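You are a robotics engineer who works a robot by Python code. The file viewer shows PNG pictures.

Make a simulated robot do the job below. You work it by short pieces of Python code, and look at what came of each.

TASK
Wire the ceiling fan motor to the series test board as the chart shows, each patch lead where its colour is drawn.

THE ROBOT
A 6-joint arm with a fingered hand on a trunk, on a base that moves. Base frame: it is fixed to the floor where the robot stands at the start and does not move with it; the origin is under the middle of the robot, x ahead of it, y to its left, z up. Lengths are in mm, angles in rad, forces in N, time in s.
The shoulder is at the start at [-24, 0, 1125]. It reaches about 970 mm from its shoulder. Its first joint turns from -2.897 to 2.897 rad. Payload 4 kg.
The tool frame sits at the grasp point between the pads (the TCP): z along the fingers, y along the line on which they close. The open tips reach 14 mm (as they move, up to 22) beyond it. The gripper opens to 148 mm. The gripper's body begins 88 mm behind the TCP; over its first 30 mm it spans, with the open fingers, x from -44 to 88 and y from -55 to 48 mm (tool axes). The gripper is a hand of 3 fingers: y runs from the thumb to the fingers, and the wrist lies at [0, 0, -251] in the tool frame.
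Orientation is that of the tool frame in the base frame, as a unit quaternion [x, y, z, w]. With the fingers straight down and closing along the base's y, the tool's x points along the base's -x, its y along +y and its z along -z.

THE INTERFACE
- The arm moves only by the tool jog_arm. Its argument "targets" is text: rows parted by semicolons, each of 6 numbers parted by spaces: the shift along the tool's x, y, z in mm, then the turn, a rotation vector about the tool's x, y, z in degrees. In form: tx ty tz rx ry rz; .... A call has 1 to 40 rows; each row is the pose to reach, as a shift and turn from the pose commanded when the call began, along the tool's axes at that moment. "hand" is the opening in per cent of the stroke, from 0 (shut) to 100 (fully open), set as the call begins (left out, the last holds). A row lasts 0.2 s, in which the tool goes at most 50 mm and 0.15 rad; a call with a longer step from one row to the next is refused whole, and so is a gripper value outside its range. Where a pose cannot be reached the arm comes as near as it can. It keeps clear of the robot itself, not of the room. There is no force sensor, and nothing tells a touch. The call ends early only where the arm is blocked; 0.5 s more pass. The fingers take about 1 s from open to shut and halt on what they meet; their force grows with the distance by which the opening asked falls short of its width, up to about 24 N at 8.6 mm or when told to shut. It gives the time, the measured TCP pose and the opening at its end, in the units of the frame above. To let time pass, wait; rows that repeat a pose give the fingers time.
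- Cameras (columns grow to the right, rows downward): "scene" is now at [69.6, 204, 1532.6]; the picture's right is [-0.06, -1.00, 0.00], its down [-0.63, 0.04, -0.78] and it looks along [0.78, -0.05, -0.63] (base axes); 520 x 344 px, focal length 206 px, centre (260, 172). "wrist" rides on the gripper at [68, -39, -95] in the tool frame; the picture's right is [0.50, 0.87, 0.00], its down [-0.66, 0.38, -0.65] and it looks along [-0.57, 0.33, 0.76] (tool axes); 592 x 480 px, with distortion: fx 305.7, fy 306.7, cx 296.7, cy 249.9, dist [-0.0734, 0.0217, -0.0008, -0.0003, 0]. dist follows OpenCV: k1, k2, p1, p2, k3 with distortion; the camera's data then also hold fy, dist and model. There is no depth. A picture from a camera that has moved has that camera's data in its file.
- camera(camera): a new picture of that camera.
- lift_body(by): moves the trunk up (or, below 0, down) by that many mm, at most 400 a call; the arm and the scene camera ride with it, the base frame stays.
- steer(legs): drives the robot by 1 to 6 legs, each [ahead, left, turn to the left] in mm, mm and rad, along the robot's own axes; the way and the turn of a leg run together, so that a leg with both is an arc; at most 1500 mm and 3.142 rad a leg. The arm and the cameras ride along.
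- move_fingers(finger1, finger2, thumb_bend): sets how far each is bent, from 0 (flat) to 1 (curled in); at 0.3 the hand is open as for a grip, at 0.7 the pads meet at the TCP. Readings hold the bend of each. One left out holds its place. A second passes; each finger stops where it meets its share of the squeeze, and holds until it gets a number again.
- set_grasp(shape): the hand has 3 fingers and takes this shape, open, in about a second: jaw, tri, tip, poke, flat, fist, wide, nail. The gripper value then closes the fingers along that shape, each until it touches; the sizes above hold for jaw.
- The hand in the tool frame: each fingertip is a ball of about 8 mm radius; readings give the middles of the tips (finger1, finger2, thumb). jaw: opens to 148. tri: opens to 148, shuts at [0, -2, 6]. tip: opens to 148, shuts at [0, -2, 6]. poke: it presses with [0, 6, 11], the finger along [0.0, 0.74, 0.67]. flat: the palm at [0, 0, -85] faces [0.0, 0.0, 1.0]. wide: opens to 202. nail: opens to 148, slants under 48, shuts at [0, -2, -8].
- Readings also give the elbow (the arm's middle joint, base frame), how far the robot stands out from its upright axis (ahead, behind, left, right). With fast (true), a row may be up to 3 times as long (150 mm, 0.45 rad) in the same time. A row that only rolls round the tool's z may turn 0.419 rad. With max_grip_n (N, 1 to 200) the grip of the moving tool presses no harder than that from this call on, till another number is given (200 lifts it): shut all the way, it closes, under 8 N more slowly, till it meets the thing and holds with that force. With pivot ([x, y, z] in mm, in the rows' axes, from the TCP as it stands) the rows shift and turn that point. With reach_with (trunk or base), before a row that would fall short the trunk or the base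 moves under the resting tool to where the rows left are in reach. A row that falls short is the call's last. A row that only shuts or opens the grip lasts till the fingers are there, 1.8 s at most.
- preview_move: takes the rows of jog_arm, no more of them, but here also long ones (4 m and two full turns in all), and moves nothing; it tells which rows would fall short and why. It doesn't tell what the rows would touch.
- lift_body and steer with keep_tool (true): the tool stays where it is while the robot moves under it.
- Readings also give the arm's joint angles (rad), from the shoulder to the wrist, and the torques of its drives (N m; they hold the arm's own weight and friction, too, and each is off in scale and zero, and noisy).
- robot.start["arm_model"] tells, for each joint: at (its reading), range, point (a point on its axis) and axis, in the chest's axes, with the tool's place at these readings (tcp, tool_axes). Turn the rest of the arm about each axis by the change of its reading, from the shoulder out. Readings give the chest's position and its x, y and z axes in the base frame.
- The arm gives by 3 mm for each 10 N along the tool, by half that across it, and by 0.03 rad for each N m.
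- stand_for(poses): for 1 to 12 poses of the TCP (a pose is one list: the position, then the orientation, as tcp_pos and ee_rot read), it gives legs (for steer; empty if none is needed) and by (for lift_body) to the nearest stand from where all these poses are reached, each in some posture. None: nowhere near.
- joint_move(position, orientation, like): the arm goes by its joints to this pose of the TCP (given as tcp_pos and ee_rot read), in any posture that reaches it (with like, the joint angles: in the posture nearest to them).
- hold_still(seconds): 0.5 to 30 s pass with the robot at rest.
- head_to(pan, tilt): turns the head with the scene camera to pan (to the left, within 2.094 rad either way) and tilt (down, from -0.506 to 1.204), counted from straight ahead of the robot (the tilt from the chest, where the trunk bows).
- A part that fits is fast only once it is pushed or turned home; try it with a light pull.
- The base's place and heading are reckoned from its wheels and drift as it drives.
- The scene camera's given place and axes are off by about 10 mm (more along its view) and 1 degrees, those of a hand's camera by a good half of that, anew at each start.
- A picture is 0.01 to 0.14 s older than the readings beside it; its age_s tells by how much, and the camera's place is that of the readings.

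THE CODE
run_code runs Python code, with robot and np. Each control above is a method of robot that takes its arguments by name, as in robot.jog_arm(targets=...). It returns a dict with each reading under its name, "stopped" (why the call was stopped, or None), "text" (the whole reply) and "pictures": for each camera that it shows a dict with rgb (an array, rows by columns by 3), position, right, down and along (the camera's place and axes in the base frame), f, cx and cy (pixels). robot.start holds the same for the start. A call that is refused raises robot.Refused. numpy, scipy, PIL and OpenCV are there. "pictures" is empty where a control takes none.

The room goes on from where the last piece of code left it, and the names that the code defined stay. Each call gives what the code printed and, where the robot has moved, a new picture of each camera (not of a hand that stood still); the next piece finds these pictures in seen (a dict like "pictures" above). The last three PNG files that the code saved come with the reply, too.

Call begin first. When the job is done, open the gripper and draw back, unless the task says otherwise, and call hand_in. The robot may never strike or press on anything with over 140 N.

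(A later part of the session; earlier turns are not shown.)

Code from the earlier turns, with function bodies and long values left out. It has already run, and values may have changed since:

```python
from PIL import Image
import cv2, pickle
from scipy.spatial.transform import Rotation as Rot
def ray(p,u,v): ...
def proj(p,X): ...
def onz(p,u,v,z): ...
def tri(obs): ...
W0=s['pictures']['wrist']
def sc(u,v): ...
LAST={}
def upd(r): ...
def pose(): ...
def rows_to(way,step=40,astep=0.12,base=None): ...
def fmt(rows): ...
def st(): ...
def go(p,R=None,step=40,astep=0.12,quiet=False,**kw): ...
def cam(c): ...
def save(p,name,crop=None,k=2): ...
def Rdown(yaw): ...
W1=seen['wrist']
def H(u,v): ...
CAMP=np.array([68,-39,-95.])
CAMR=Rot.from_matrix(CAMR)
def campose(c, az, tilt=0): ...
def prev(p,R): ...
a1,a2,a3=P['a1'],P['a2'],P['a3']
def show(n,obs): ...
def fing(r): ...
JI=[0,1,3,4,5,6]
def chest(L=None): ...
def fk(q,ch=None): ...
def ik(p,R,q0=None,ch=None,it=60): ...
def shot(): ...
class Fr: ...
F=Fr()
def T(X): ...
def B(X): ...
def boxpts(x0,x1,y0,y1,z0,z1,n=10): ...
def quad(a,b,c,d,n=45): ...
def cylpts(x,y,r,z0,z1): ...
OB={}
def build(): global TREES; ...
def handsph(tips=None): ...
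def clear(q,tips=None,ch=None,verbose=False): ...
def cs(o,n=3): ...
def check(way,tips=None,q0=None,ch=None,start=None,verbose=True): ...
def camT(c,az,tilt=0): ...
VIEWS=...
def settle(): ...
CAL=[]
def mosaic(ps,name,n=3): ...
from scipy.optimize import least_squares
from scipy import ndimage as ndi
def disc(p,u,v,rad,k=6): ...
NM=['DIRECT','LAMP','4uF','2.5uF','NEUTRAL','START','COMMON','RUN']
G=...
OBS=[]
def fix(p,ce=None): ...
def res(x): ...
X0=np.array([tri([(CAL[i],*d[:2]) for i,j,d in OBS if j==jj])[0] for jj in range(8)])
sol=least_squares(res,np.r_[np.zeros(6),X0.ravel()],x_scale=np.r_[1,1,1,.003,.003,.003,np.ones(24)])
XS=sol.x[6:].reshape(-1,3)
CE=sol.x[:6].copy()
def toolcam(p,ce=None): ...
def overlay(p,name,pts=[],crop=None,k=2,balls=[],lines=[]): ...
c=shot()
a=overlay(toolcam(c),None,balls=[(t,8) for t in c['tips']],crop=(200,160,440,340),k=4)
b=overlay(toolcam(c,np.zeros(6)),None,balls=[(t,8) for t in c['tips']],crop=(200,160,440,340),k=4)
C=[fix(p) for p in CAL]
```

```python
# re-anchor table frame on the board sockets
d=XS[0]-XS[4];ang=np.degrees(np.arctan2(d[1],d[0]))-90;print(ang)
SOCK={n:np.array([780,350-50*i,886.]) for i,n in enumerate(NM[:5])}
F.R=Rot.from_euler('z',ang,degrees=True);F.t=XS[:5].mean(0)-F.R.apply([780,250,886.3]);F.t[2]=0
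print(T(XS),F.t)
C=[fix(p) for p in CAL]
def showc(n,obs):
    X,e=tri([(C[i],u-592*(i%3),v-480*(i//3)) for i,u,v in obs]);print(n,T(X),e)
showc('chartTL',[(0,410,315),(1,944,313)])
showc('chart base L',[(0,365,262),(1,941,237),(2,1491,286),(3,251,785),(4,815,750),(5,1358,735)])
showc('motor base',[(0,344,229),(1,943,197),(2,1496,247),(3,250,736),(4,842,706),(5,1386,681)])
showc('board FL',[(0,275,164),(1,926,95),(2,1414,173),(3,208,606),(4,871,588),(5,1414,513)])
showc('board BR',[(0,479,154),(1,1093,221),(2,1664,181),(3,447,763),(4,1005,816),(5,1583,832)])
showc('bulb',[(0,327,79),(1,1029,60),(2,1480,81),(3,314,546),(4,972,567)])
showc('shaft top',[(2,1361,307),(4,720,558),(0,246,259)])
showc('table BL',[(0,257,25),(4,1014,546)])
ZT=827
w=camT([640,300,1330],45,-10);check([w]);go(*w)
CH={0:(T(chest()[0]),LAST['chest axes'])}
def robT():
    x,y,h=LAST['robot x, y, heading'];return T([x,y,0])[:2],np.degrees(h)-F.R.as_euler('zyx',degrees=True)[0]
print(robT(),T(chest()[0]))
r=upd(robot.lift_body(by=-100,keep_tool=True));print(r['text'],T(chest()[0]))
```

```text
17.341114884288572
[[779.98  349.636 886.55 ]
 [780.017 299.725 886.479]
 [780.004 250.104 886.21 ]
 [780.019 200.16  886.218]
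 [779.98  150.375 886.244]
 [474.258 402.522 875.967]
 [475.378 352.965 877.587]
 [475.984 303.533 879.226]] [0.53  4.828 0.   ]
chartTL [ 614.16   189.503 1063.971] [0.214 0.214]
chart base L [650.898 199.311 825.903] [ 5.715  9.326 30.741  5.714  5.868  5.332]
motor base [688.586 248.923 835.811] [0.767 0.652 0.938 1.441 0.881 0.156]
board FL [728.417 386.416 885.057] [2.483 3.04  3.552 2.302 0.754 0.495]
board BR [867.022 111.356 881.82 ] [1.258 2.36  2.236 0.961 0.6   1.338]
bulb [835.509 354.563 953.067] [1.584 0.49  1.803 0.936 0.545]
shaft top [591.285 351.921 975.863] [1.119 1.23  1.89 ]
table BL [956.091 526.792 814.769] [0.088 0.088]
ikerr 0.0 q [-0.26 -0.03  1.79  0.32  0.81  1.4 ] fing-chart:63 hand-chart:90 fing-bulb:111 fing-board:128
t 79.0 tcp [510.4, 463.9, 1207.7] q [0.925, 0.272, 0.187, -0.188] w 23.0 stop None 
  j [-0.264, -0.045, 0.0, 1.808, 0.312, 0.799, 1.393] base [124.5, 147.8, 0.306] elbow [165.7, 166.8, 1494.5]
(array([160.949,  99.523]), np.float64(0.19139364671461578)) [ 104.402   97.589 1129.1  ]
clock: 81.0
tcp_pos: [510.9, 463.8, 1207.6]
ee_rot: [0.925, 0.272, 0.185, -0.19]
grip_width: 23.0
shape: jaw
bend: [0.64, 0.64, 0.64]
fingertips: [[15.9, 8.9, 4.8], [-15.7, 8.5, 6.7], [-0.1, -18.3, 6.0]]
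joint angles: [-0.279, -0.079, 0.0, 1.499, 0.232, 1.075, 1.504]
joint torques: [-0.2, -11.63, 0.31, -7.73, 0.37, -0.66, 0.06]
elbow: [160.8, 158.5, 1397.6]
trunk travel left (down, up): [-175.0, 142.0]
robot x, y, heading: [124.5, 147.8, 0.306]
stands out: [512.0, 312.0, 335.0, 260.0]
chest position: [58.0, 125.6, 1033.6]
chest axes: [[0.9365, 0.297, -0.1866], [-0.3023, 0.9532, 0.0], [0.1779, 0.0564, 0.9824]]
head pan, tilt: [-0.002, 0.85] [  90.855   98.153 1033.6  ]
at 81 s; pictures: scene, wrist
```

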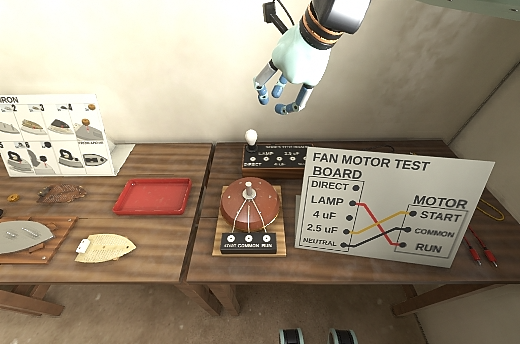

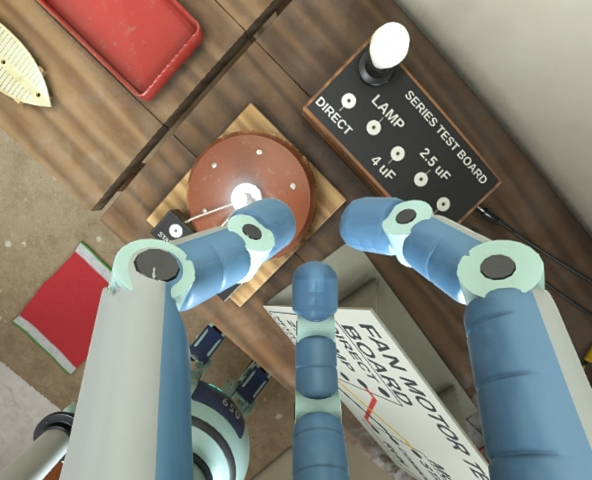

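```python
r=upd(robot.lift_body(by=100,keep_tool=True));print(T(chest()[0]),LAST['trunk travel left (down, up)'])
def addpose(p):
    p=dict(p);Rc=Rot.from_matrix(np.stack([p['right'],p['down'],p['along']],1))
    p['R']=Rc*CAMR.inv();p['tcp']=np.array(p['position'])-p['R'].apply(CAMP);return p
A1,A2,A3,WW0,WW1=[fix(addpose(p)) for p in (a1,a2,a3,W0,W1)]
def tr(obs): return tri([(p,*H(u,v)) for p,u,v in obs])
X4=tr([(A1,65,263),(A2,306,369),(A3,583,351)]);XN=tr([(A2,425,366),(A3,706,350)]);XL=tr([(A1,10,265),(A3,522,351)])
print(X4,XN,XL)
d=XL[0]-XN[0];a0=np.degrees(np.arctan2(d[1],d[0]))-90;print(a0,np.linalg.norm(d))
R_0=Rot.from_euler('z',a0,degrees=True);t_0=X4[0]-R_0.apply([780,250,886.3]);t_0[2]=0
def show(n,obs):
    X,e=tr(obs);print(n,R_0.inv().apply(X-t_0),e)
D=lambda u,v:(2*u+.5,2*v+.5)
show('blk1 tip',[(A1,286,217),(A2,513,315),(A3,763,302)])
show('blk2 tip',[(A1,295,260),(A2,524,357),(A3,777,345)])
show('yel1 tip',[(A1,677,198),(A2,905,300)])
show('yel2 tip',[(A1,713,179),(A2,939,282)])
show('red1 tip',[(A1,686,680),(A2,914,773),(WW0,*D(157,121)),(WW1,*D(178,111))])
show('red2 tip',[(A1,730,684),(A2,955,775),(WW0,*D(127,112)),(WW1,*D(153,103))])
show('table BR',[(A1,908,94),(A2,1119,196)])
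show('table FR',[(A1,915,712),(WW1,*D(39,55))])
show('table BL',[(A2,65,211),(A3,296,191)])
show('chart TR',[(A1,624,543),(A2,1051,718),(WW0,*D(147,357)),(WW1,*D(172,290))])
show('chart TL',[(A3,685,591),(WW0,*D(474,412)),(WW1,*D(438,349))])
show('chart BR',[(A1,588,687),(A2,826,781),(WW0,*D(222,127)),(WW1,*D(231,116))])
show('chart BL',[(A2,372,724),(WW0,*D(471,216)),(WW1,*D(440,193))])
show('chart base R',[(A1,617,476),(A2,850,575),(A3,1083,560)])
show('chart base L',[(A2,396,518),(A3,647,506)])
show('RUN',[(A3,524,723),(WW0,*D(522,238)),(WW1,*D(506,223))])
print('right wall',[R_0.inv().apply(onz(A1,*H(u,v),0)-t_0) for u,v in((750,760),(748,950),(960,100))])
```

```text
[ 104.241   97.744 1128.4  ] [-275.0, 42.0]
(array([683.645, 471.884, 885.757]), array([5.235, 2.253, 3.058])) (array([710.639, 375.864, 883.904]), array([0.597, 0.597])) (array([670.489, 520.385, 885.653]), array([3.661, 3.661]))
15.526308410022423 150.00412669929602
blk1 tip [843.173  86.577 827.47 ] [6.061 2.368 3.728]
blk2 tip [802.714  74.999 830.463] [4.739 1.241 3.532]
yel1 tip [ 863.985 -275.491  830.224] [2.763 2.763]
yel2 tip [ 881.952 -308.024  830.866] [3.011 3.011]
red1 tip [ 423.596 -294.446  819.655] [4.244 2.994 1.736 0.971]
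red2 tip [ 420.254 -335.516  818.257] [3.933 2.755 1.076 0.814]
table BR [ 975.705 -494.538  821.581] [3.005 3.005]
table FR [ 391.069 -520.713  797.307] [0.127 0.127]
table BL [944.725 526.801 822.731] [0.072 0.072]
chart TR [ 566.824 -225.657 1079.377] [4.307 2.423 0.915 2.073]
chart TL [ 609.864  195.759 1083.434] [1.852 1.212 1.574]
chart BR [ 414.272 -207.196  816.553] [6.248 5.254 2.014 1.955]
chart BL [460.174 216.589 818.76 ] [1.278 1.461 0.422]
chart base R [ 608.796 -225.741  822.989] [4.597 1.585 4.002]
chart base L [652.931 192.366 822.483] [1.306 1.306]
RUN [459.613 306.833 874.033] [13.191 18.167 27.778]
right wall [array([   5.478, -564.427,    0.   ]), array([-451.253, -575.609,    0.   ]), array([ 1543.77 , -1042.646,     0.   ])]
at 83 s; pictures: scene, wrist
```

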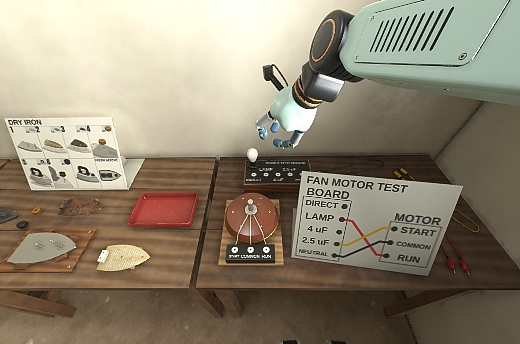

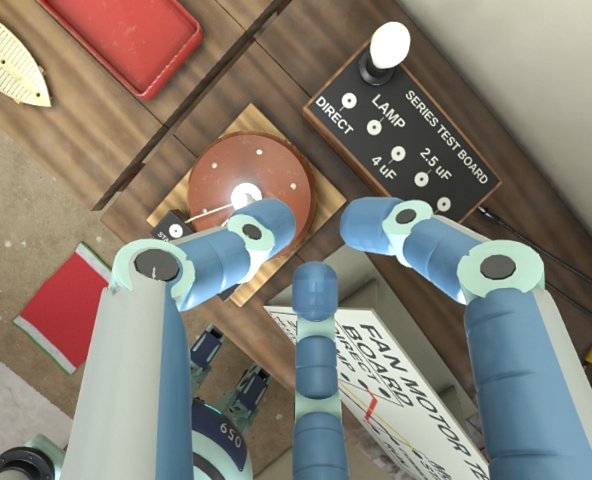

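```python
ZT=825
OB['chart']=np.vstack([quad((460,217,ZT),(414,-207,ZT),(567,-226,1085),(612,196,1085)),quad((640,135,ZT),(608,-155,ZT),(530,-150,1020),(570,135,1020)),quad((460,217,ZT+3),(414,-207,ZT+3),(609,-226,ZT+3),(653,196,ZT+3))])
OB['motor']=np.vstack([cylpts(591,352,95,ZT,905),cylpts(591,352,22,905,925),cylpts(591,352,10,925,982),boxpts(448,500,278,428,ZT,878)])
OB['board']=boxpts(728,868,111,389,ZT,886)
OB['bulb']=cylpts(835,354,26,886,995)
build()
def lookT(target,dist,az,tilt):
    a=np.radians(az);t=np.radians(tilt);along=np.array([np.cos(a)*np.sin(t),np.sin(a)*np.sin(t),-np.cos(t)])
    return camT(np.array(target)-along*dist,az,tilt)
upd(robot.set_grasp(shape='jaw'))
V2=[([600,350,886],400,60,-25),([480,370,886],330,80,-20),([520,400,886],330,130,-15),([520,380,886],330,170,-35),([700,330,886],400,170,-30),([780,250,886],380,130,-35),([780,250,886],330,45,-30),([780,250,886],420,40,25),([780,280,886],480,80,35),([780,100,886],450,70,0)]
q=None;stt=None
for v in V2:
    w=lookT(*v);e,o,q=check([w],q0=q,start=stt);stt=w
```

```text
ikerr 0.0 q [-0.58  0.44  1.26  0.06  1.08  1.59] fing-chart:90 fing-motor:124 fing-bulb:176 hand-chart:182
ikerr 0.0 q [-0.68  0.12  1.95  0.24  0.7   1.2 ] fing-motor:94 fing-chart:178 fing-bulb:183 hand-motor:187
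ikerr 0.0 q [-0.58  0.28  1.72  0.42  1.12  0.21] fing-motor:82 fing-chart:176 hand-motor:177 hand-chart:199
ikerr 0.0 q [-0.84  0.13  2.   -0.02  0.98 -0.02] fing-motor:84 hand-motor:179 fing-chart:183 hand-chart:204
ikerr 0.0 q [-0.51  0.33  1.46  0.06  1.39 -0.37] fing-motor:85 fing-chart:137 hand-chart:173 hand-motor:194
ikerr 0.0 q [-0.43  0.58  1.09  0.04  1.37  0.25] fing-motor:103 fing-bulb:114 fing-chart:130 hand-chart:164
ikerr 14.5 q [-0.28  0.96  0.47  0.05  1.41  1.59] fing-backwall:49 fing-bulb:62 hand-backwall:67 fing-motor:102
ikerr 0.0 q [ 0.21  0.08  2.16  1.76  0.83 -0.2 ] fing-chart:28 fing-backwall:51 hand-chart:70 fing-bulb:78
ikerr 0.0 q [0.44 0.68 1.22 1.28 1.71 0.01] fing-chart:42 hand-chart:72 arm-chart:105 fing-backwall:149
ikerr 0.0 q [0.27 0.54 0.99 0.75 1.45 0.53] fing-backwall:107 fing-chart:139 hand-chart:147 arm-chart:160
at 84 s; pictures: scene, wrist
```

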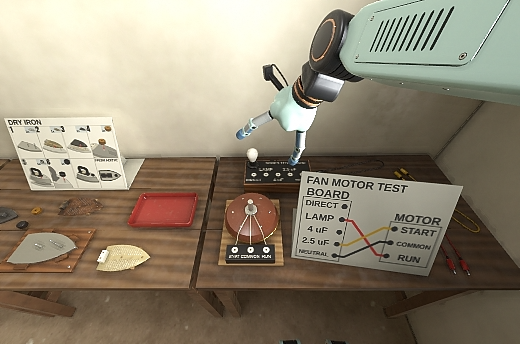

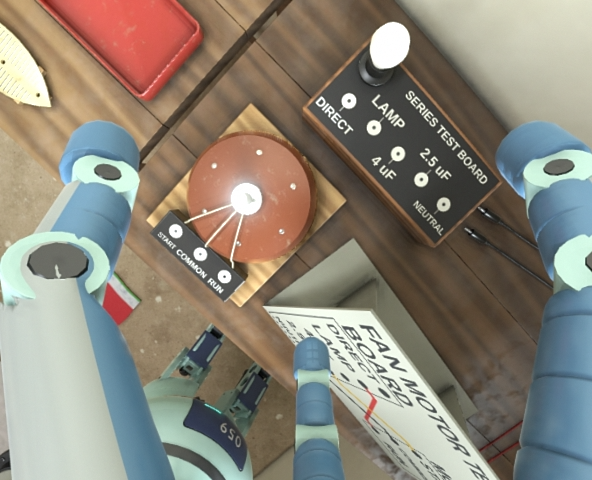

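```python
def safe(way,minclear=15,tips=None,step=30,astep=0.1,ignore=(),quiet=True,**kw):
    e,o,q=check(way,tips=tips,verbose=False);o=[x for x in o if (x[1],x[2]) not in ignore]
    if e>2 or o[0][0]<minclear: raise RuntimeError('unsafe: ikerr %.1f %s q %s'%(e,cs(o),q.round(2)))
    for w in way:
        r=go(*w,step=step,astep=astep,quiet=quiet,**kw)
        if r['stopped']: raise RuntimeError('stopped '+str(r['stopped']))
        if np.linalg.norm(pose()[0]-w[0])>12: st();raise RuntimeError('fell short')
    return r
CAL.append(shot())
for v in V2[:6]+[([780,250,886],420,40,-15),V2[9]]:
    safe([lookT(*v)],minclear=40);settle();CAL.append(shot())
mosaic(CAL[6:],'a.png');st()
```

```text
t 105.9 tcp [716.6, 337.3, 1212.9] q [0.821, 0.451, 0.183, -0.3] w 147.9 stop None 
  j [0.271, 0.548, 0.0, 0.972, 0.756, 1.456, 0.531] base [124.5, 147.8, 0.306] elbow [361.3, 157.6, 1390.8]
at 106 s; pictures: scene, wrist, a.png
```

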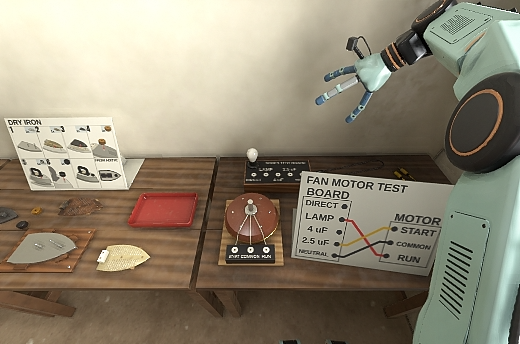

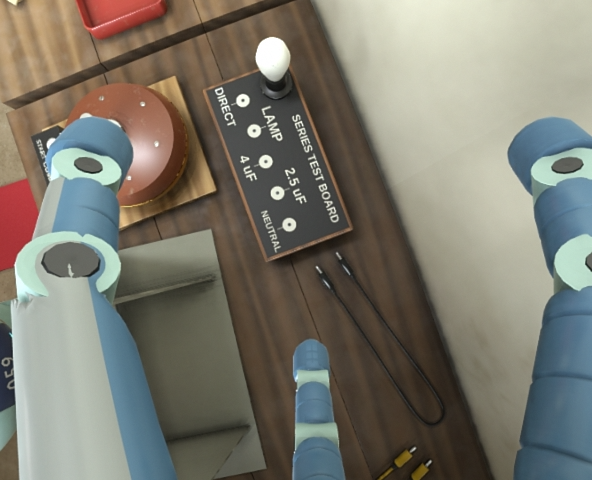

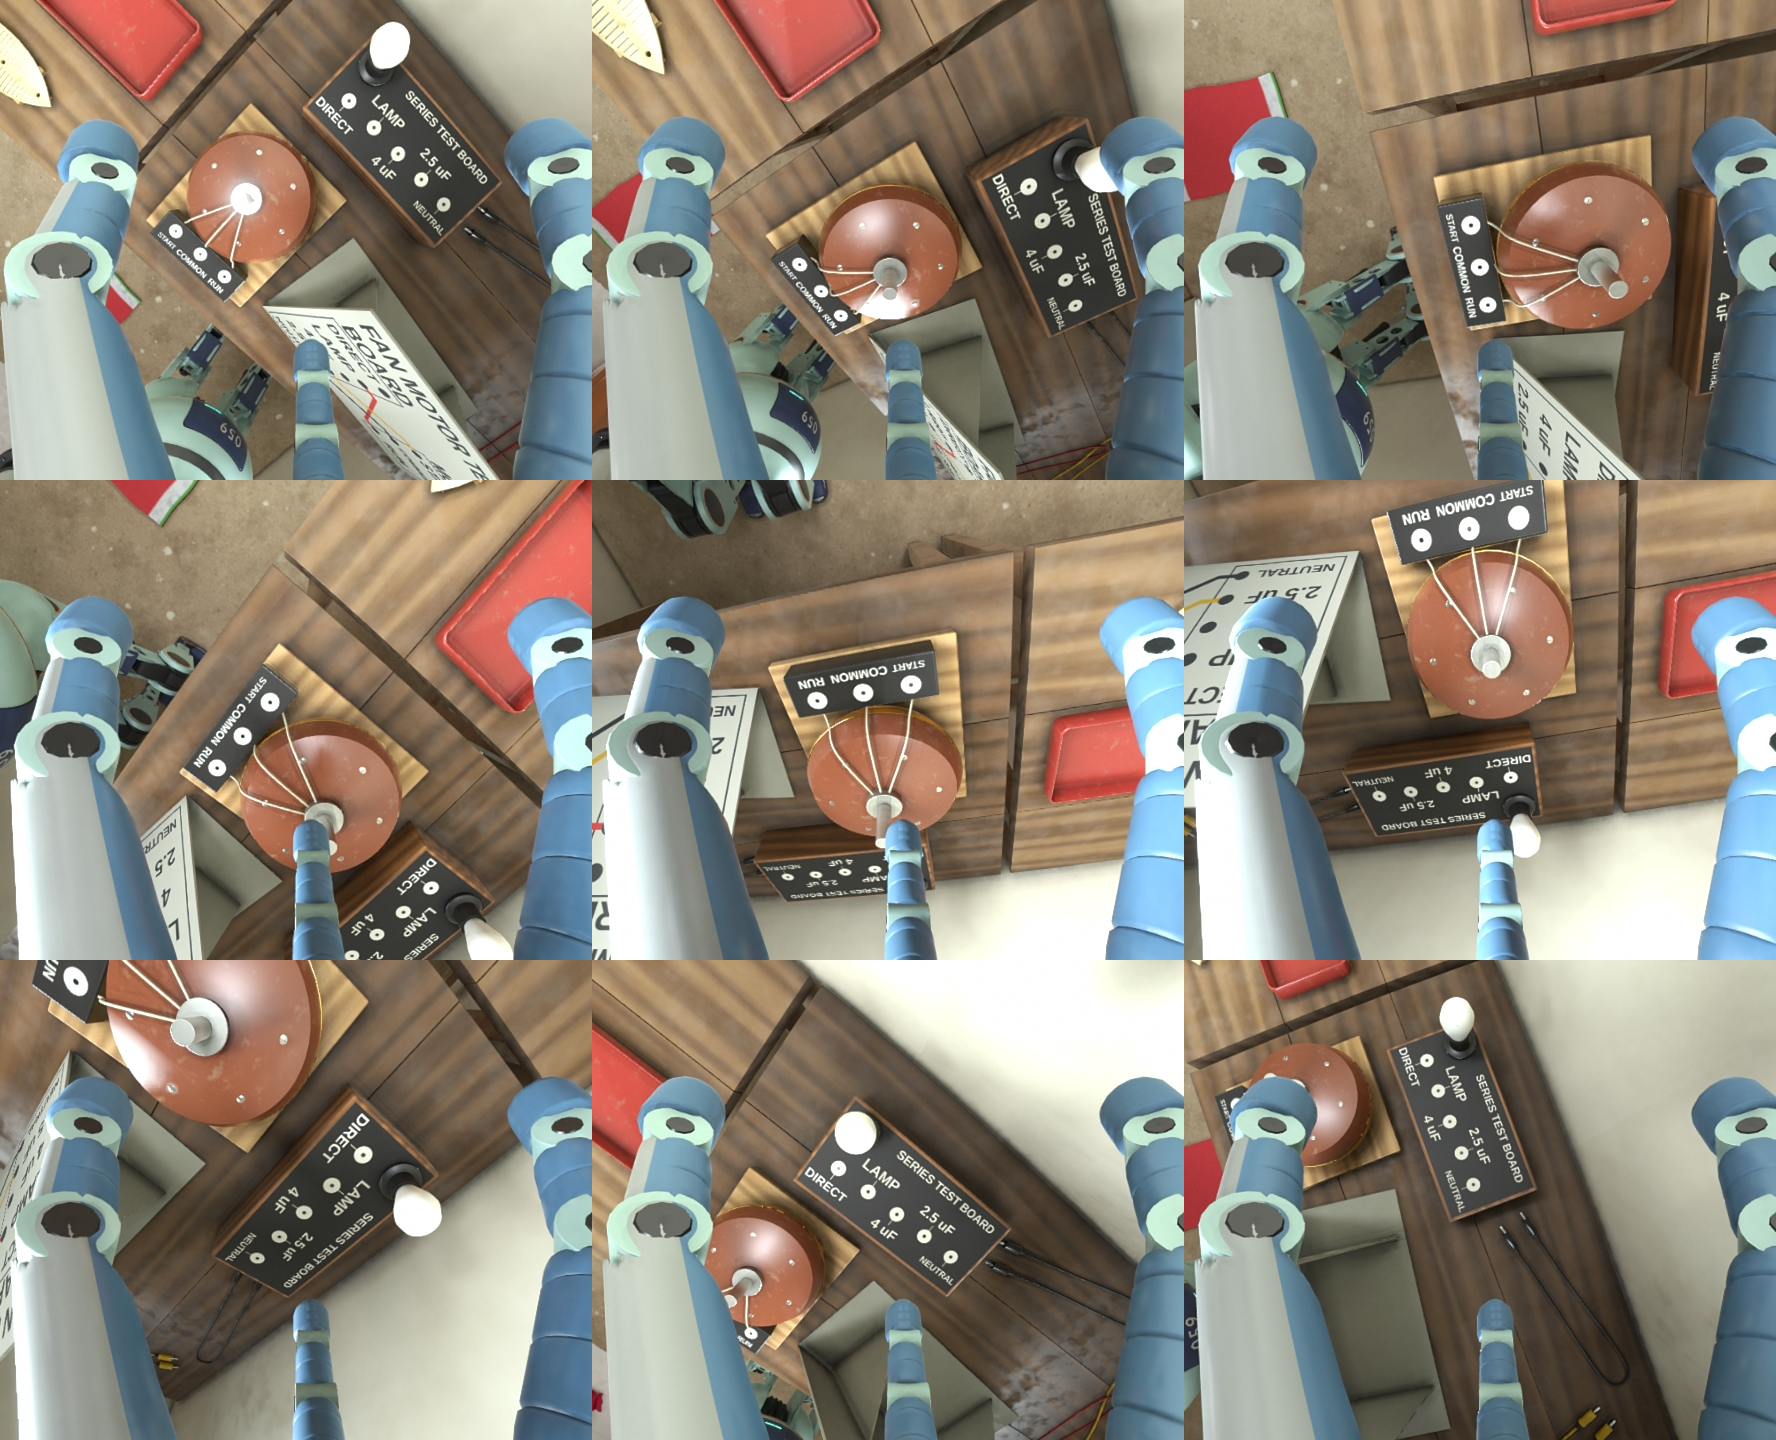

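```python
G2=[{0:(348,101),1:(373,127),2:(397,153),3:(421,179),4:(443,204),5:(175,230),6:(199,254),7:(224,276)},
{0:(1028,186),1:(1042,220),2:(1054,251),3:(1065,279),4:(1075,305),5:(799,264),6:(821,290),7:(840,315)},
{5:(1470,225),6:(1479,267),7:(1487,305)},
{5:(269,702),6:(242,736),7:(216,767),0:(431,887),1:(403,912),2:(377,934)},
{5:(910,684),6:(863,692),7:(817,700),1:(874,869),2:(845,872),3:(816,875),4:(787,877)},
{5:(1518,517),6:(1469,528),7:(1421,539),0:(1510,777),1:(1476,782),2:(1443,787),3:(1410,792),4:(1379,796)},
{7:(75,981),0:(362,1154),1:(331,1185),2:(304,1212),3:(279,1236),4:(257,1257)},
{0:(838,1168),1:(868,1192),2:(896,1214),3:(923,1236),4:(950,1256)},
{0:(1426,1060),1:(1437,1090),2:(1449,1121),3:(1461,1153),4:(1472,1184)}]
OBS=[o for o in OBS if o[0]<6]
for i,g in enumerate(G2):
    p=fix(CAL[6+i])
    for j,(u,v) in g.items():
        u-=592*(i%3);v-=480*(i//3)
        d=disc(p,u,v,10*305/np.linalg.norm(p['position']-XS[j]))
        if d is not None and np.hypot(d[0]-u,d[1]-v)<1.6: OBS.append((6+i,j,d))
        else: print('drop',i,j,d)
N=len(CAL)
def jit(p,e):
    o=dict(p);o['tcp']=p['tcp']+e[:3];o['R']=Rot.from_rotvec(e[3:])*p['R'];return o
def res(x):
    E=x[30:].reshape(-1,6);ps=[fix(jit(p,e),x[:6]) for p,e in zip(CAL,E)];X=x[6:30].reshape(-1,3)
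    o=[]
    for i in range(N):
        oo=[(j,d) for ii,j,d in OBS if ii==i]
        o.append((proj(ps[i],X[[j for j,d in oo]])-np.array([d[:2] for j,d in oo])).ravel()/0.15)
    return np.r_[np.concatenate(o),x[:3]/6,x[3:6]/0.012,(E[:,:3]/0.7).ravel(),(E[:,3:]/0.002).ravel()]
sol=least_squares(res,np.r_[CE,XS.ravel(),np.zeros(6*N)],x_scale=np.r_[1,1,1,.003,.003,.003,np.ones(24),np.tile([1,1,1,.003,.003,.003],N)],loss='soft_l1')
print(sol.x[:3],np.degrees(sol.x[3:6]),np.sqrt(np.mean(sol.fun[:2*len(OBS)]**2))*.15);XS=sol.x[6:30].reshape(-1,3);print(T(XS))
print(np.sqrt(np.diag(np.linalg.inv(sol.jac.T@sol.jac)))[:9])
E=sol.x[30:].reshape(-1,6);print(np.c_[E[:,:3],np.degrees(E[:,3:]),[p['tcp']-p['tcp_read'] for p in CAL]].round(2))
```

```text
[-1.436 -7.391  3.829] [0.192 0.113 0.341] 0.028063249292732583
[[778.462 348.348 882.151]
 [778.925 298.146 882.115]
 [779.312 248.215 882.063]
 [779.743 198.049 882.098]
 [780.139 147.996 882.051]
 [470.204 399.53  870.496]
 [470.693 349.361 870.506]
 [471.232 299.492 870.463]]
[0.809 0.704 1.537 0.001 0.001 0.002 0.543 0.511 1.321]
[[ 0.05 -0.6   0.82 -0.09 -0.02 -0.02  1.22 -0.   -2.03]
 [ 0.07  0.23 -0.02  0.04  0.    0.03 -0.15 -1.9  -1.52]
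 [ 2.28  0.8   0.29  0.06 -0.13  0.01 -1.52 -2.09 -1.53]
 [-0.02  0.34 -0.85  0.03  0.01  0.04  0.79 -1.38  0.35]
 [-0.48 -0.28  0.9   0.03  0.04  0.01  0.94 -0.58 -2.63]
 [-0.64  0.75 -0.23  0.02  0.02  0.01  2.09 -1.45 -1.91]
 [-0.27 -0.87 -0.93 -0.09  0.03  0.01  0.9   0.42 -0.55]
 [ 0.14  0.3  -0.1   0.04 -0.   -0.02  0.54 -3.23 -0.69]
 [-0.67 -0.64  0.35 -0.09  0.05 -0.03  2.37 -0.16 -1.38]
 [ 0.8  -0.12 -0.88  0.02 -0.   -0.04  0.64 -1.56  0.12]
 [-0.3  -0.01 -0.   -0.01 -0.02 -0.02  2.27 -1.2  -0.39]
 [ 0.63  0.11 -0.26  0.01 -0.02  0.03  0.62 -1.74 -1.32]
 [ 0.02  0.56  0.52  0.03  0.01 -0.    0.86 -2.49 -2.17]
 [ 0.05 -0.17  0.23 -0.03 -0.   -0.01  1.11 -1.69 -2.07]
 [-0.1  -0.42 -0.07 -0.06  0.02 -0.01  2.27 -0.98 -0.62]]
at 106 s; pictures: none, as the robot has not moved
```

```python
CE=sol.x[:6].copy()
d=XS[0]-XS[4];ang=np.degrees(np.arctan2(d[1],d[0]))-90
F.R=Rot.from_euler('z',ang,degrees=True);F.t=XS[:5].mean(0)-F.R.apply([780,250,882]);F.t[2]=0
SOCK={n:x for n,x in zip(NM,T(XS))};print(ang,T(XS))
C=[fix(jit(p,e)) for p,e in zip(CAL,E)]
def showc(n,obs):
    X,e=tri([(C[i],u%592,v%480) for i,u,v in obs]);print(n,T(X),e);return T(X)
showc('tip1',[(3,420,784),(4,966,840),(5,353,361),(14,337,253),(6,479,207)])
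showc('tip2',[(3,397,804),(4,935,849),(14,316,266),(6,465,229)])
showc('chart base L',[(0,365,262),(1,941,237),(3,251,785),(4,815,750),(5,1358,735),(6,355,238),(14,211,229)])
showc('table FL',[(6,100,220),(7,712,185),(8,1372,130),(9,270,567),(14,7,111)])
showc('chartTL',[(0,410,315),(1,944,313),(6,374,309)])
showc('bulb',[(0,327,79),(1,1029,60),(2,1480,81),(3,314,546),(4,972,567),(6,390,43),(12,417,1210),(13,855,1132)])
showc('shaft top',[(2,1361,307),(4,720,558),(8,1618,289),(12,186,1032),(11,1491,669)])
for uv in [(337,253),(348,271),(316,266),(329,285),(442,415),(416,447),(431,460),(395,465),(490,470),(310,3),(430,315)]: print(uv,T(onz(C[14],*uv,828)))
save(CAL[14],'a.png',crop=(280,220,500,480),k=4)
```

```text
17.82077590452333 [[779.985 350.201 882.151]
 [780.027 299.997 882.115]
 [779.996 250.064 882.063]
 [780.007 199.896 882.098]
 [779.985 149.842 882.051]
 [472.166 403.962 870.496]
 [472.235 353.79  870.506]
 [472.356 303.918 870.463]]
tip1 [838.367  83.242 825.891] [0.928 1.435 0.998 1.02  0.751]
tip2 [799.267  74.41  826.845] [2.28  1.08  0.851 2.777]
chart base L [654.71  193.723 825.32 ] [3.044 2.025 1.657 1.025 2.109 1.983 0.827]
table FL [371.483 535.231 792.917] [ 9.934 31.922  9.982 13.715 11.446]
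chartTL [ 612.989  186.026 1054.905] [1.219 0.207 1.363]
bulb [836.358 355.884 947.31 ] [1.078 0.81  0.838 0.181 0.728 1.59  2.261 0.498]
shaft top [588.822 353.879 969.309] [0.676 0.529 0.392 1.655 0.454]
(337, 253) [838.511  82.402 828.   ]
(348, 271) [845.214  48.106 828.   ]
(316, 266) [798.369  74.532 828.   ]
(329, 285) [807.561  37.543 828.   ]
(442, 415) [ 911.677 -239.992  828.   ]
(416, 447) [ 851.14  -276.395  828.   ]
(431, 460) [ 867.864 -308.307  828.   ]
(395, 465) [ 806.726 -293.143  828.   ]
(490, 470) [ 958.905 -365.244  828.   ]
(310, 3) [948.868 501.635 828.   ]
(430, 315) [949.378 -70.212 828.   ]
at 106 s; pictures: a.png
```

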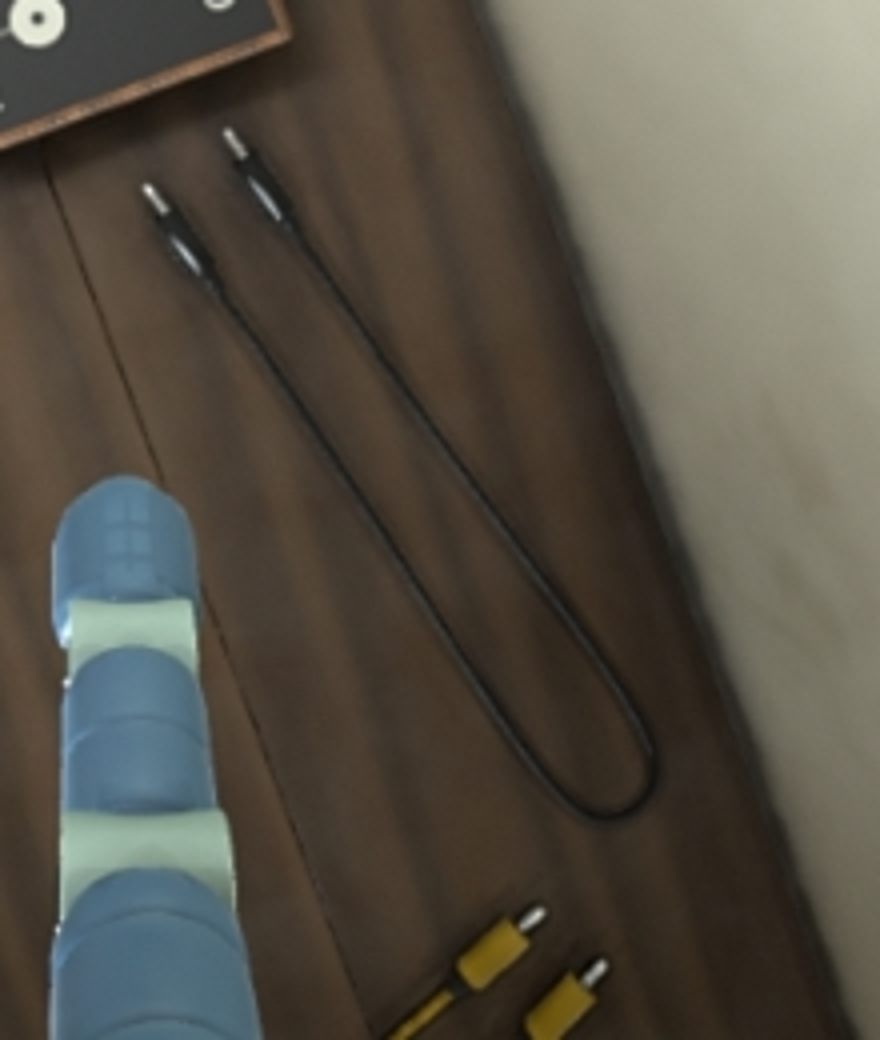

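```python
ZT=820
OB['chart']=np.vstack([quad((460,212,ZT),(414,-210,ZT),(570,-228,1078),(615,192,1078)),quad((640,135,ZT),(608,-155,ZT),(530,-150,1020),(570,135,1020)),quad((460,212,ZT+3),(414,-210,ZT+3),(609,-226,ZT+3),(655,194,ZT+3))])
OB['motor']=np.vstack([cylpts(589,354,95,ZT,900),cylpts(589,354,22,900,920),cylpts(589,354,10,920,972),boxpts(444,496,278,430,ZT,870.5)])
OB['board']=boxpts(728,868,111,389,ZT,882)
OB['bulb']=cylpts(836,356,26,882,985)
build()
Z=np.array([0,0,1.])
def az2(a): a=np.radians(a);return np.array([np.cos(a),np.sin(a),0])
def Rgrasp(az,th):
    d=az2(az);t=np.radians(th);z=d*np.cos(t)-Z*np.sin(t);y=-(d*np.sin(t)+Z*np.cos(t));return F.R*Rot.from_matrix(np.stack([np.cross(y,z),y,z],1))
def Rins(az,th):
    h=az2(az);t=np.radians(th);z=h*np.sin(t)-Z*np.cos(t);y=h*np.cos(t)+Z*np.sin(t);return F.R*Rot.from_matrix(np.stack([np.cross(y,z),y,z],1))
PIN=np.array([0,8.5,8.])   # pinch point in tool frame
def at(XT,R,pt=PIN): return B(XT)-R.apply(pt),R
def chestT(x,y,h=0,dz=0):
    Rz=F.R*Rot.from_euler('z',h,degrees=True);return B([x,y,0])+Rz.apply([-56.5,-2,1129+dz]),(Rz*Rot.from_euler('y',7.6,degrees=True)).as_matrix()
print(robT(),chest(),chestT(*robT()[0],robT()[1]))
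def ikall(p,R,ch=None):
    out=[];c,Cm=ch or chest();w=Cm.T@(p-R.apply([0,0,251])-c);j1=-np.arctan2(w[1],w[0]-30)
    for j5,j6 in((0,1),(1.5,1),(-1.5,1),(0,-.7),(1.5,-1),(-1.5,-1)):
        for j7 in (-2,0,2):
            q,e=ik(p,R,[j1,0.6,0,1.3,j5,j6,j7],ch,it=40)
            if e<1 and not any(np.abs(q-o).max()<0.05 for o in out): out.append(q)
    return out
TIPG=[[20,11.5,6],[-20,11.5,6],[0,-23,6]]
for bx,by in[(160,100),(200,-50),(230,-50),(230,50)]:
  for th in (35,45,55):
    w=at([808,38.5,829],Rgrasp(100,th));ch=chestT(bx,by)
    for q in ikall(*w,ch): print(bx,by,th,q[JI].round(2),cs(clear(q,TIPG,ch),4))
```

```text
(array([160.41 , 106.554]), np.float64(-0.28826737352013865)) (array([  71. ,  129.3, 1128.4]), array([[ 0.945, -0.302,  0.128],
       [ 0.3  ,  0.953,  0.041],
       [-0.134, -0.   ,  0.991]])) (array([  71.227,  128.872, 1129.   ]), array([[ 0.945, -0.301,  0.126],
       [ 0.299,  0.954,  0.04 ],
       [-0.132,  0.   ,  0.991]]))
200 -50 35 [0.16 1.27 0.78 0.91 1.47 0.88] arm-chart:-10 fing-table:-0 hand-table:40 fing-board:49
200 -50 35 [ 0.16  1.27  0.78 -2.23 -1.47 -2.26] arm-chart:-10 fing-table:-0 hand-table:40 fing-board:49
200 -50 45 [0.12 1.16 0.92 0.79 1.32 0.91] fing-table:0 arm-chart:27 fing-board:44 hand-table:57
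200 -50 45 [ 0.12  1.16  0.92 -2.35 -1.32 -2.23] fing-table:0 arm-chart:27 fing-board:44 hand-table:57
200 -50 55 [0.07 1.07 1.02 0.66 1.18 0.99] fing-table:1 fing-board:40 arm-chart:54 hand-backwall:65
200 -50 55 [ 0.07  1.07  1.02 -2.49 -1.18 -2.16] fing-table:1 fing-board:40 arm-chart:53 hand-backwall:65
230 -50 35 [0.17 1.16 1.02 0.92 1.4  0.77] fing-table:-0 arm-chart:28 hand-table:40 fing-board:49
230 -50 35 [ 0.17  1.16  1.02 -2.22 -1.4  -2.37] fing-table:-0 arm-chart:28 hand-table:40 fing-board:49
230 -50 45 [0.13 1.07 1.13 0.81 1.24 0.82] fing-table:0 fing-board:44 arm-chart:57 hand-table:57
230 -50 45 [ 0.13  1.07  1.12 -2.33 -1.24 -2.32] fing-table:0 fing-board:44 arm-chart:57 hand-table:57
230 -50 55 [0.08 0.99 1.21 0.69 1.1  0.91] fing-table:1 fing-board:40 hand-backwall:65 hand-table:71
230 -50 55 [ 0.08  0.99  1.21 -2.46 -1.1  -2.23] fing-table:1 fing-board:40 hand-backwall:65 hand-table:71
230 50 35 [0.32 1.25 0.83 0.84 1.56 0.77] arm-chart:-1 fing-table:-0 hand-table:40 fing-board:49
230 50 35 [ 0.32  1.25  0.83 -2.3  -1.56 -2.37] arm-chart:-1 fing-table:-0 hand-table:40 fing-board:49
230 50 45 [0.28 1.13 0.99 0.74 1.38 0.78] fing-table:0 arm-chart:38 fing-board:44 hand-table:57
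230 50 45 [ 0.28  1.13  0.99 -2.4  -1.38 -2.36] fing-table:0 arm-chart:38 fing-board:44 hand-table:57
230 50 55 [0.23 1.03 1.11 0.63 1.22 0.83] fing-table:1 fing-board:40 hand-backwall:65 arm-chart:67
230 50 55 [ 0.23  1.03  1.11 -2.51 -1.22 -2.31] fing-table:1 fing-board:40 hand-backwall:65 arm-chart:67
at 106 s; pictures: none, as the robot has not moved
```

```python
showc('650',[(6,231,434),(7,811,424),(1,777,386)])
# silhouette rays of torso: fit an ellipsoid of revolution
sil=[(6,143,388),(6,185,378),(6,225,395),(6,247,430),(6,253,465),(7,745,342),(7,785,348),(7,812,380),(7,822,425),(7,812,470),(8,1335,350),(8,1362,380),(8,1374,420),(9,25,585),(9,48,620),(9,50,650)]
def r2(x):
    o=[]
    for i,u,v in sil:
        a,d=ray(C[i],u%592,v%480);o.append(np.linalg.norm(np.cross(B(x[:3])-a,d))-x[3])
    return o
s2=least_squares(r2,[120,106,800,160]);print(s2.x,np.round(s2.fun))
print('front edge',[T(onz(C[i],u%592,v%480,820)).round() for i,u,v in[(10,800,586),(10,1000,553),(9,200,640),(8,1420,300),(6,200,318)]])
for bx,by in[(240,0),(240,100)]:
  ch=chestT(bx,by)
  for n in ['NEUTRAL','LAMP']:
    for az in (-90,-60,-30,0,45,90,120):
      w=at(SOCK[n]+[0,0,25],Rins(az,40))
      for q in ikall(*w,ch):
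          if q[5]>0: print(bx,by,n,az,q[JI].round(2),cs(clear(q,TIPG,ch),4))
```

```text
650 [247.655  96.31  842.574] [2.568 0.679 2.728]
[-13.694  86.288 772.613 207.525] [ -2.  11.  10.   0.  -6.  11.  20.   7.   1.   0. -32. -12.   9.  -3.  -2. -12.]
front edge [array([368., 309., 820.]), array([374., 509., 820.]), array([361., 400., 820.]), array([378., 299., 820.]), array([367., 283., 820.])]
240 0 NEUTRAL -90 [-0.52  0.97  1.1  -0.66  1.41  2.36] fing-board:-1 hand-bulb:46 hand-board:56 arm-bulb:59
240 0 NEUTRAL -60 [-0.56  0.76  1.55 -0.96  1.01  2.26] fing-board:-2 hand-bulb:39 arm-chart:55 hand-board:56
240 0 NEUTRAL -30 [-0.52  0.61  1.9  -1.44  0.65  2.29] arm-chart:-10 hand-chart:-10 fing-board:-2 hand-board:56
240 0 NEUTRAL 0 [-0.37  0.51  2.11 -2.35  0.38  2.64] arm-chart:-40 hand-chart:-39 fing-board:-0 fing-table:60
240 0 NEUTRAL 45 [-0.07  0.54  2.03  1.82  0.44 -2.44] fing-board:-0 hand-chart:2 arm-chart:2 fing-table:60
240 0 NEUTRAL 90 [ 0.04  0.74  1.55  0.89  0.98 -2.23] fing-board:-1 fing-table:60 hand-board:81 arm-chart:94
240 0 NEUTRAL 120 [-0.    0.95  1.1   0.6   1.39 -2.33] fing-board:1 hand-backwall:44 arm-backwall:44 fing-table:60
240 0 LAMP -60 [-0.76  1.    1.06 -0.8   1.29  2.16] fing-board:0 fing-bulb:0 hand-bulb:29 fing-motor:50
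240 0 LAMP -30 [-0.75  0.78  1.54 -1.13  0.85  2.1 ] fing-board:-0 fing-bulb:14 fing-motor:24 hand-motor:53
240 0 LAMP 0 [-0.65  0.64  1.84 -1.68  0.47  2.17] fing-board:0 fing-motor:25 fing-bulb:32 hand-motor:38
240 0 LAMP 45 [-0.38  0.6   1.9   2.11  0.25 -2.48] hand-chart:-13 arm-chart:-13 fing-board:1 hand-motor:38
240 0 LAMP 90 [-0.22  0.77  1.49  0.95  0.84 -2.04] fing-board:-1 fing-bulb:32 hand-board:59 fing-table:60
240 0 LAMP 120 [-0.23  1.01  0.98  0.66  1.32 -2.13] fing-board:0 fing-bulb:14 hand-backwall:43 arm-backwall:44
240 100 NEUTRAL -90 [-0.38  0.84  1.35 -0.74  1.24  2.35] fing-board:-1 hand-bulb:46 hand-board:56 arm-bulb:59
240 100 NEUTRAL -60 [-0.4   0.67  1.75 -1.09  0.87  2.29] fing-board:-2 hand-bulb:39 hand-board:56 fing-table:60
240 100 NEUTRAL -30 [-0.32  0.53  2.05 -1.72  0.54  2.43] arm-chart:-10 hand-chart:-10 fing-board:-2 hand-board:56
240 100 NEUTRAL 0 [-0.13  0.47  2.19 -2.86  0.36  2.97] arm-chart:-40 hand-chart:-39 fing-board:-0 fing-table:60
240 100 NEUTRAL 45 [ 0.16  0.54  2.01  1.59  0.56 -2.39] fing-board:-0 hand-chart:2 arm-chart:2 fing-table:60
240 100 NEUTRAL 90 [ 0.21  0.77  1.5   0.82  1.09 -2.3 ] fing-board:-1 fing-table:60 hand-board:81 arm-chart:91
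240 100 NEUTRAL 120 [ 0.15  0.97  1.05  0.55  1.49 -2.44] fing-board:1 hand-backwall:44 arm-backwall:44 fing-table:60
240 100 LAMP -90 [-0.59  1.06  0.91 -0.63  1.52  2.35] fing-bulb:-9 hand-bulb:-7 fing-board:-1 hand-board:59
240 100 LAMP -60 [-0.63  0.83  1.42 -0.9   1.1   2.24] fing-board:0 fing-bulb:0 hand-bulb:29 fing-motor:50
240 100 LAMP -30 [-0.61  0.66  1.8  -1.32  0.72  2.23] fing-board:-0 fing-bulb:14 fing-motor:24 hand-motor:53
240 100 LAMP 0 [-0.47  0.55  2.04 -2.11  0.4   2.48] fing-board:0 fing-motor:25 fing-bulb:32 hand-motor:38
240 100 LAMP 45 [-0.18  0.55  2.    1.93  0.38 -2.46] hand-chart:-13 arm-chart:-13 fing-board:1 hand-motor:38
240 100 LAMP 90 [-0.05  0.74  1.55  0.92  0.92 -2.18] fing-board:-1 fing-bulb:32 hand-board:59 fing-table:60
240 100 LAMP 120 [-0.08  0.96  1.09  0.63  1.36 -2.27] fing-board:0 fing-bulb:14 hand-backwall:43 arm-backwall:44
at 106 s; pictures: none, as the robot has not moved
```

```python
upd(robot.head_to(pan=-1.4,tilt=1.2));h=cam('scene');save(h,'a.png',k=2.5);print(T(h['position']))
```

```text
[ 141.867  255.054 1487.8  ]
at 108 s; pictures: scene, wrist, a.png
```

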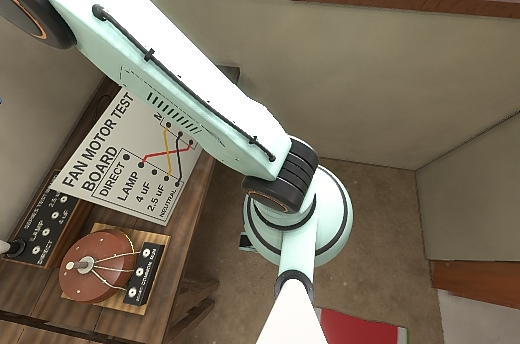

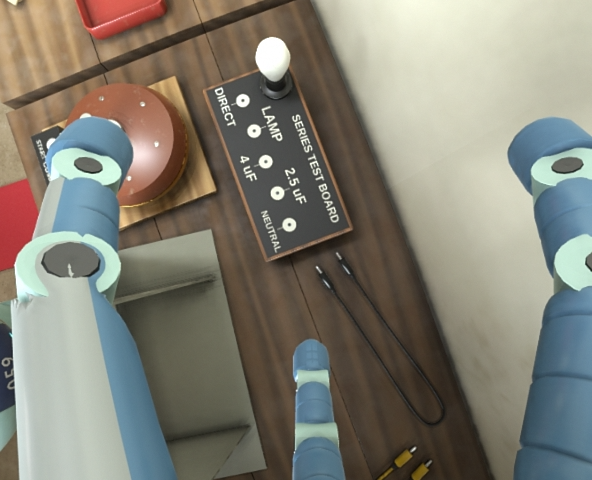

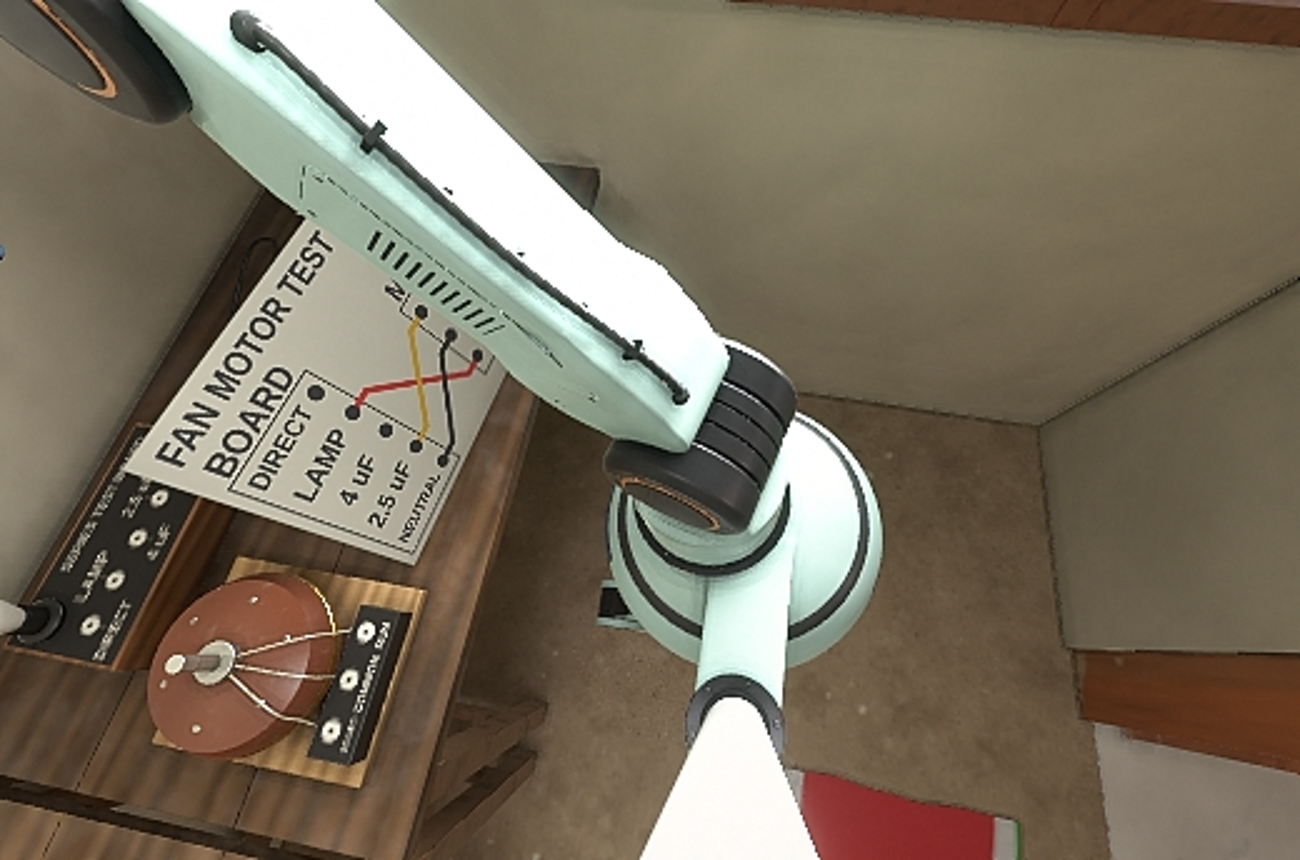

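```python
for uv in [(607,520),(612,560),(502,520),(470,620),(884,540),(600,600)]: print(uv,[T(onz(h,uv[0]/2.5,uv[1]/2.5,z)).round() for z in (780,820,860)])
for bx,by,hd,dz in[(215,-50,0,0),(225,-50,0,0),(225,-100,0,0),(225,-50,0,40),(235,-50,0,0)]:
  for th in (40,45):
    w=at([808,38.5,829],Rgrasp(98,th));ch=chestT(bx,by,hd,dz)
    for q in ikall(*w,ch):
        if q[5]>0: print(bx,by,hd,dz,th,q[JI].round(2),cs(clear(q,TIPG,ch),4))
```

```text
(607, 520) [array([224., 124., 780.]), array([220., 132., 820.]), array([215., 139., 860.])]
(612, 560) [array([207., 176., 780.]), array([203., 180., 820.]), array([200., 185., 860.])]
(502, 520) [array([367., 149., 780.]), array([355., 155., 820.]), array([342., 161., 860.])]
(470, 620) [array([373., 281., 780.]), array([360., 280., 820.]), array([347., 278., 860.])]
(884, 540) [array([-153.,   88.,  780.]), array([-136.,   97.,  820.]), array([-120.,  107.,  860.])]
(600, 600) [array([213., 229., 780.]), array([209., 230., 820.]), array([205., 232., 860.])]
215 -50 0 0 40 [0.15 1.14 1.02 0.88 1.32 0.84] fing-table:-0 arm-chart:32 fing-board:46 hand-table:49
215 -50 0 0 45 [0.13 1.09 1.07 0.82 1.25 0.87] fing-table:0 fing-board:44 arm-chart:46 hand-table:57
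225 -50 0 0 40 [0.15 1.11 1.09 0.89 1.3  0.8 ] fing-table:-0 arm-chart:42 fing-board:46 hand-table:49
225 -50 0 0 45 [0.13 1.06 1.13 0.83 1.22 0.84] fing-table:0 fing-board:44 arm-chart:55 hand-table:57
225 -100 0 0 40 [0.08 1.09 1.12 0.92 1.24 0.83] fing-table:-0 fing-board:46 arm-chart:47 hand-table:49
225 -100 0 0 45 [0.05 1.05 1.16 0.86 1.17 0.87] fing-table:0 fing-board:44 hand-table:57 arm-chart:59
225 -50 0 40 40 [0.15 1.2  1.03 0.89 1.28 0.78] fing-table:-0 fing-board:46 hand-table:49 arm-chart:49
225 -50 0 40 45 [0.13 1.15 1.08 0.84 1.2  0.81] fing-table:0 fing-board:44 hand-table:57 hand-backwall:63
235 -50 0 0 40 [0.16 1.08 1.15 0.89 1.28 0.78] fing-table:-0 fing-board:46 hand-table:49 arm-chart:51
235 -50 0 0 45 [0.13 1.04 1.19 0.84 1.2  0.81] fing-table:0 fing-board:44 hand-table:57 hand-backwall:63
at 108 s; pictures: none, as the robot has not moved
```

```python
upd(robot.head_to(pan=-0.1,tilt=0.8))
def sample(g,uv): return ndi.map_coordinates(g,[uv[:,1],uv[:,0]],order=1,mode='constant',cval=np.nan)
def ringscore(p,g,X):
    a=np.linspace(0,2*np.pi,12,endpoint=False);c=np.stack([np.cos(a),np.sin(a),0*a],1)
    v=sample(g,proj(p,np.vstack([X+6*c,X+13.5*c])));
    if np.isnan(v).any(): return 0
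    return max(0,np.percentile(v[:12],15)-np.percentile(v[12:],70))
def reloc(p,names=None,rng=24,yaw=True,apply=True,fitz=False):
    names=names or NM;g=p['rgb'].astype(np.float32).mean(2)
    names=[n for n in names if (B(SOCK[n])-p['position'])@p['along']>0.62*np.linalg.norm(B(SOCK[n])-p['position'])]
    best=max((sum(ringscore(p,g,B(SOCK[n]+[dx,dy,0])) for n in names),dx,dy) for dx in np.arange(-rng,rng+1,3) for dy in np.arange(-rng,rng+1,3))
    ob=[]
    for n in names:
        s_,X=max(((ringscore(p,g,X),tuple(X)) for X in [B(SOCK[n]+[best[1]+a,best[2]+b,0]) for a in(-4,-2,0,2,4) for b in(-4,-2,0,2,4)]));X=np.array(X)
        if s_<50: continue
        uv=proj(p,X)[0];rad=10*305/((X-p['position'])@p['along']);d=disc(p,*uv,rad*0.9)
        if d is not None and np.linalg.norm(d[:2]-uv)<0.35*rad: ob.append((n,d))
    if not ob: print('no sockets');return
    S_=np.array([SOCK[n] for n,d in ob]);c=S_.mean(0);U=np.array([d[:2] for n,d in ob])
    def pts(x): return B(c)+np.array([x[0],x[1],x[3]])+(Rot.from_euler('z',x[2],degrees=True)*F.R).apply(S_-c)
    s_=least_squares(lambda x:np.r_[(proj(p,pts(x))-U).ravel()/0.1,x[2]/(2 if yaw else .001),x[3]/(2 if fitz else .001)],np.zeros(4))
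    x=s_.x;print('reloc',[n for n,d in ob],'shift',F.R.inv().apply([x[0],x[1],x[3]]).round(2),'yaw %.2f rms %.2f px'%(x[2],np.sqrt(np.mean(s_.fun[:-2]**2))*.1))
    if apply:
        bc=B(c)+[x[0],x[1],x[3]];F.R=Rot.from_euler('z',x[2],degrees=True)*F.R;F.t=bc-F.R.apply(c)
    return ob
reloc(C[14],apply=False)
safe([camT([640,200,1340],45,0)],minclear=50)
r=upd(robot.steer(legs=[[66,-166,0.005]]));st();print(robT())
safe([camT([660,200,1320],60,0)],minclear=40);settle()
p=fix(shot());reloc(p);print(robT())
```

```text
reloc ['DIRECT', 'LAMP', '4uF', '2.5uF', 'NEUTRAL'] shift [ 0.    0.01 -0.  ] yaw 0.01 rms 0.03 px
t 113.5 tcp [661.6, 249.3, 1215.4] q [0.898, 0.269, 0.237, -0.255] w 147.9 stop None 
  j [0.059, -0.084, 0.0, 1.892, 0.74, 0.833, 0.84] base [235.1, 12.4, 0.314] elbow [266.3, 17.8, 1492.0]
(array([224.265, -56.198]), np.float64(0.17009886258452056))
reloc ['DIRECT', 'LAMP', '4uF', '2.5uF', 'NEUTRAL', 'START', 'COMMON', 'RUN'] shift [ 0.07 -0.48  0.  ] yaw 0.03 rms 0.06 px
(array([224.128, -55.85 ]), np.float64(0.14204246298827528))
at 116 s; pictures: scene, wrist
```

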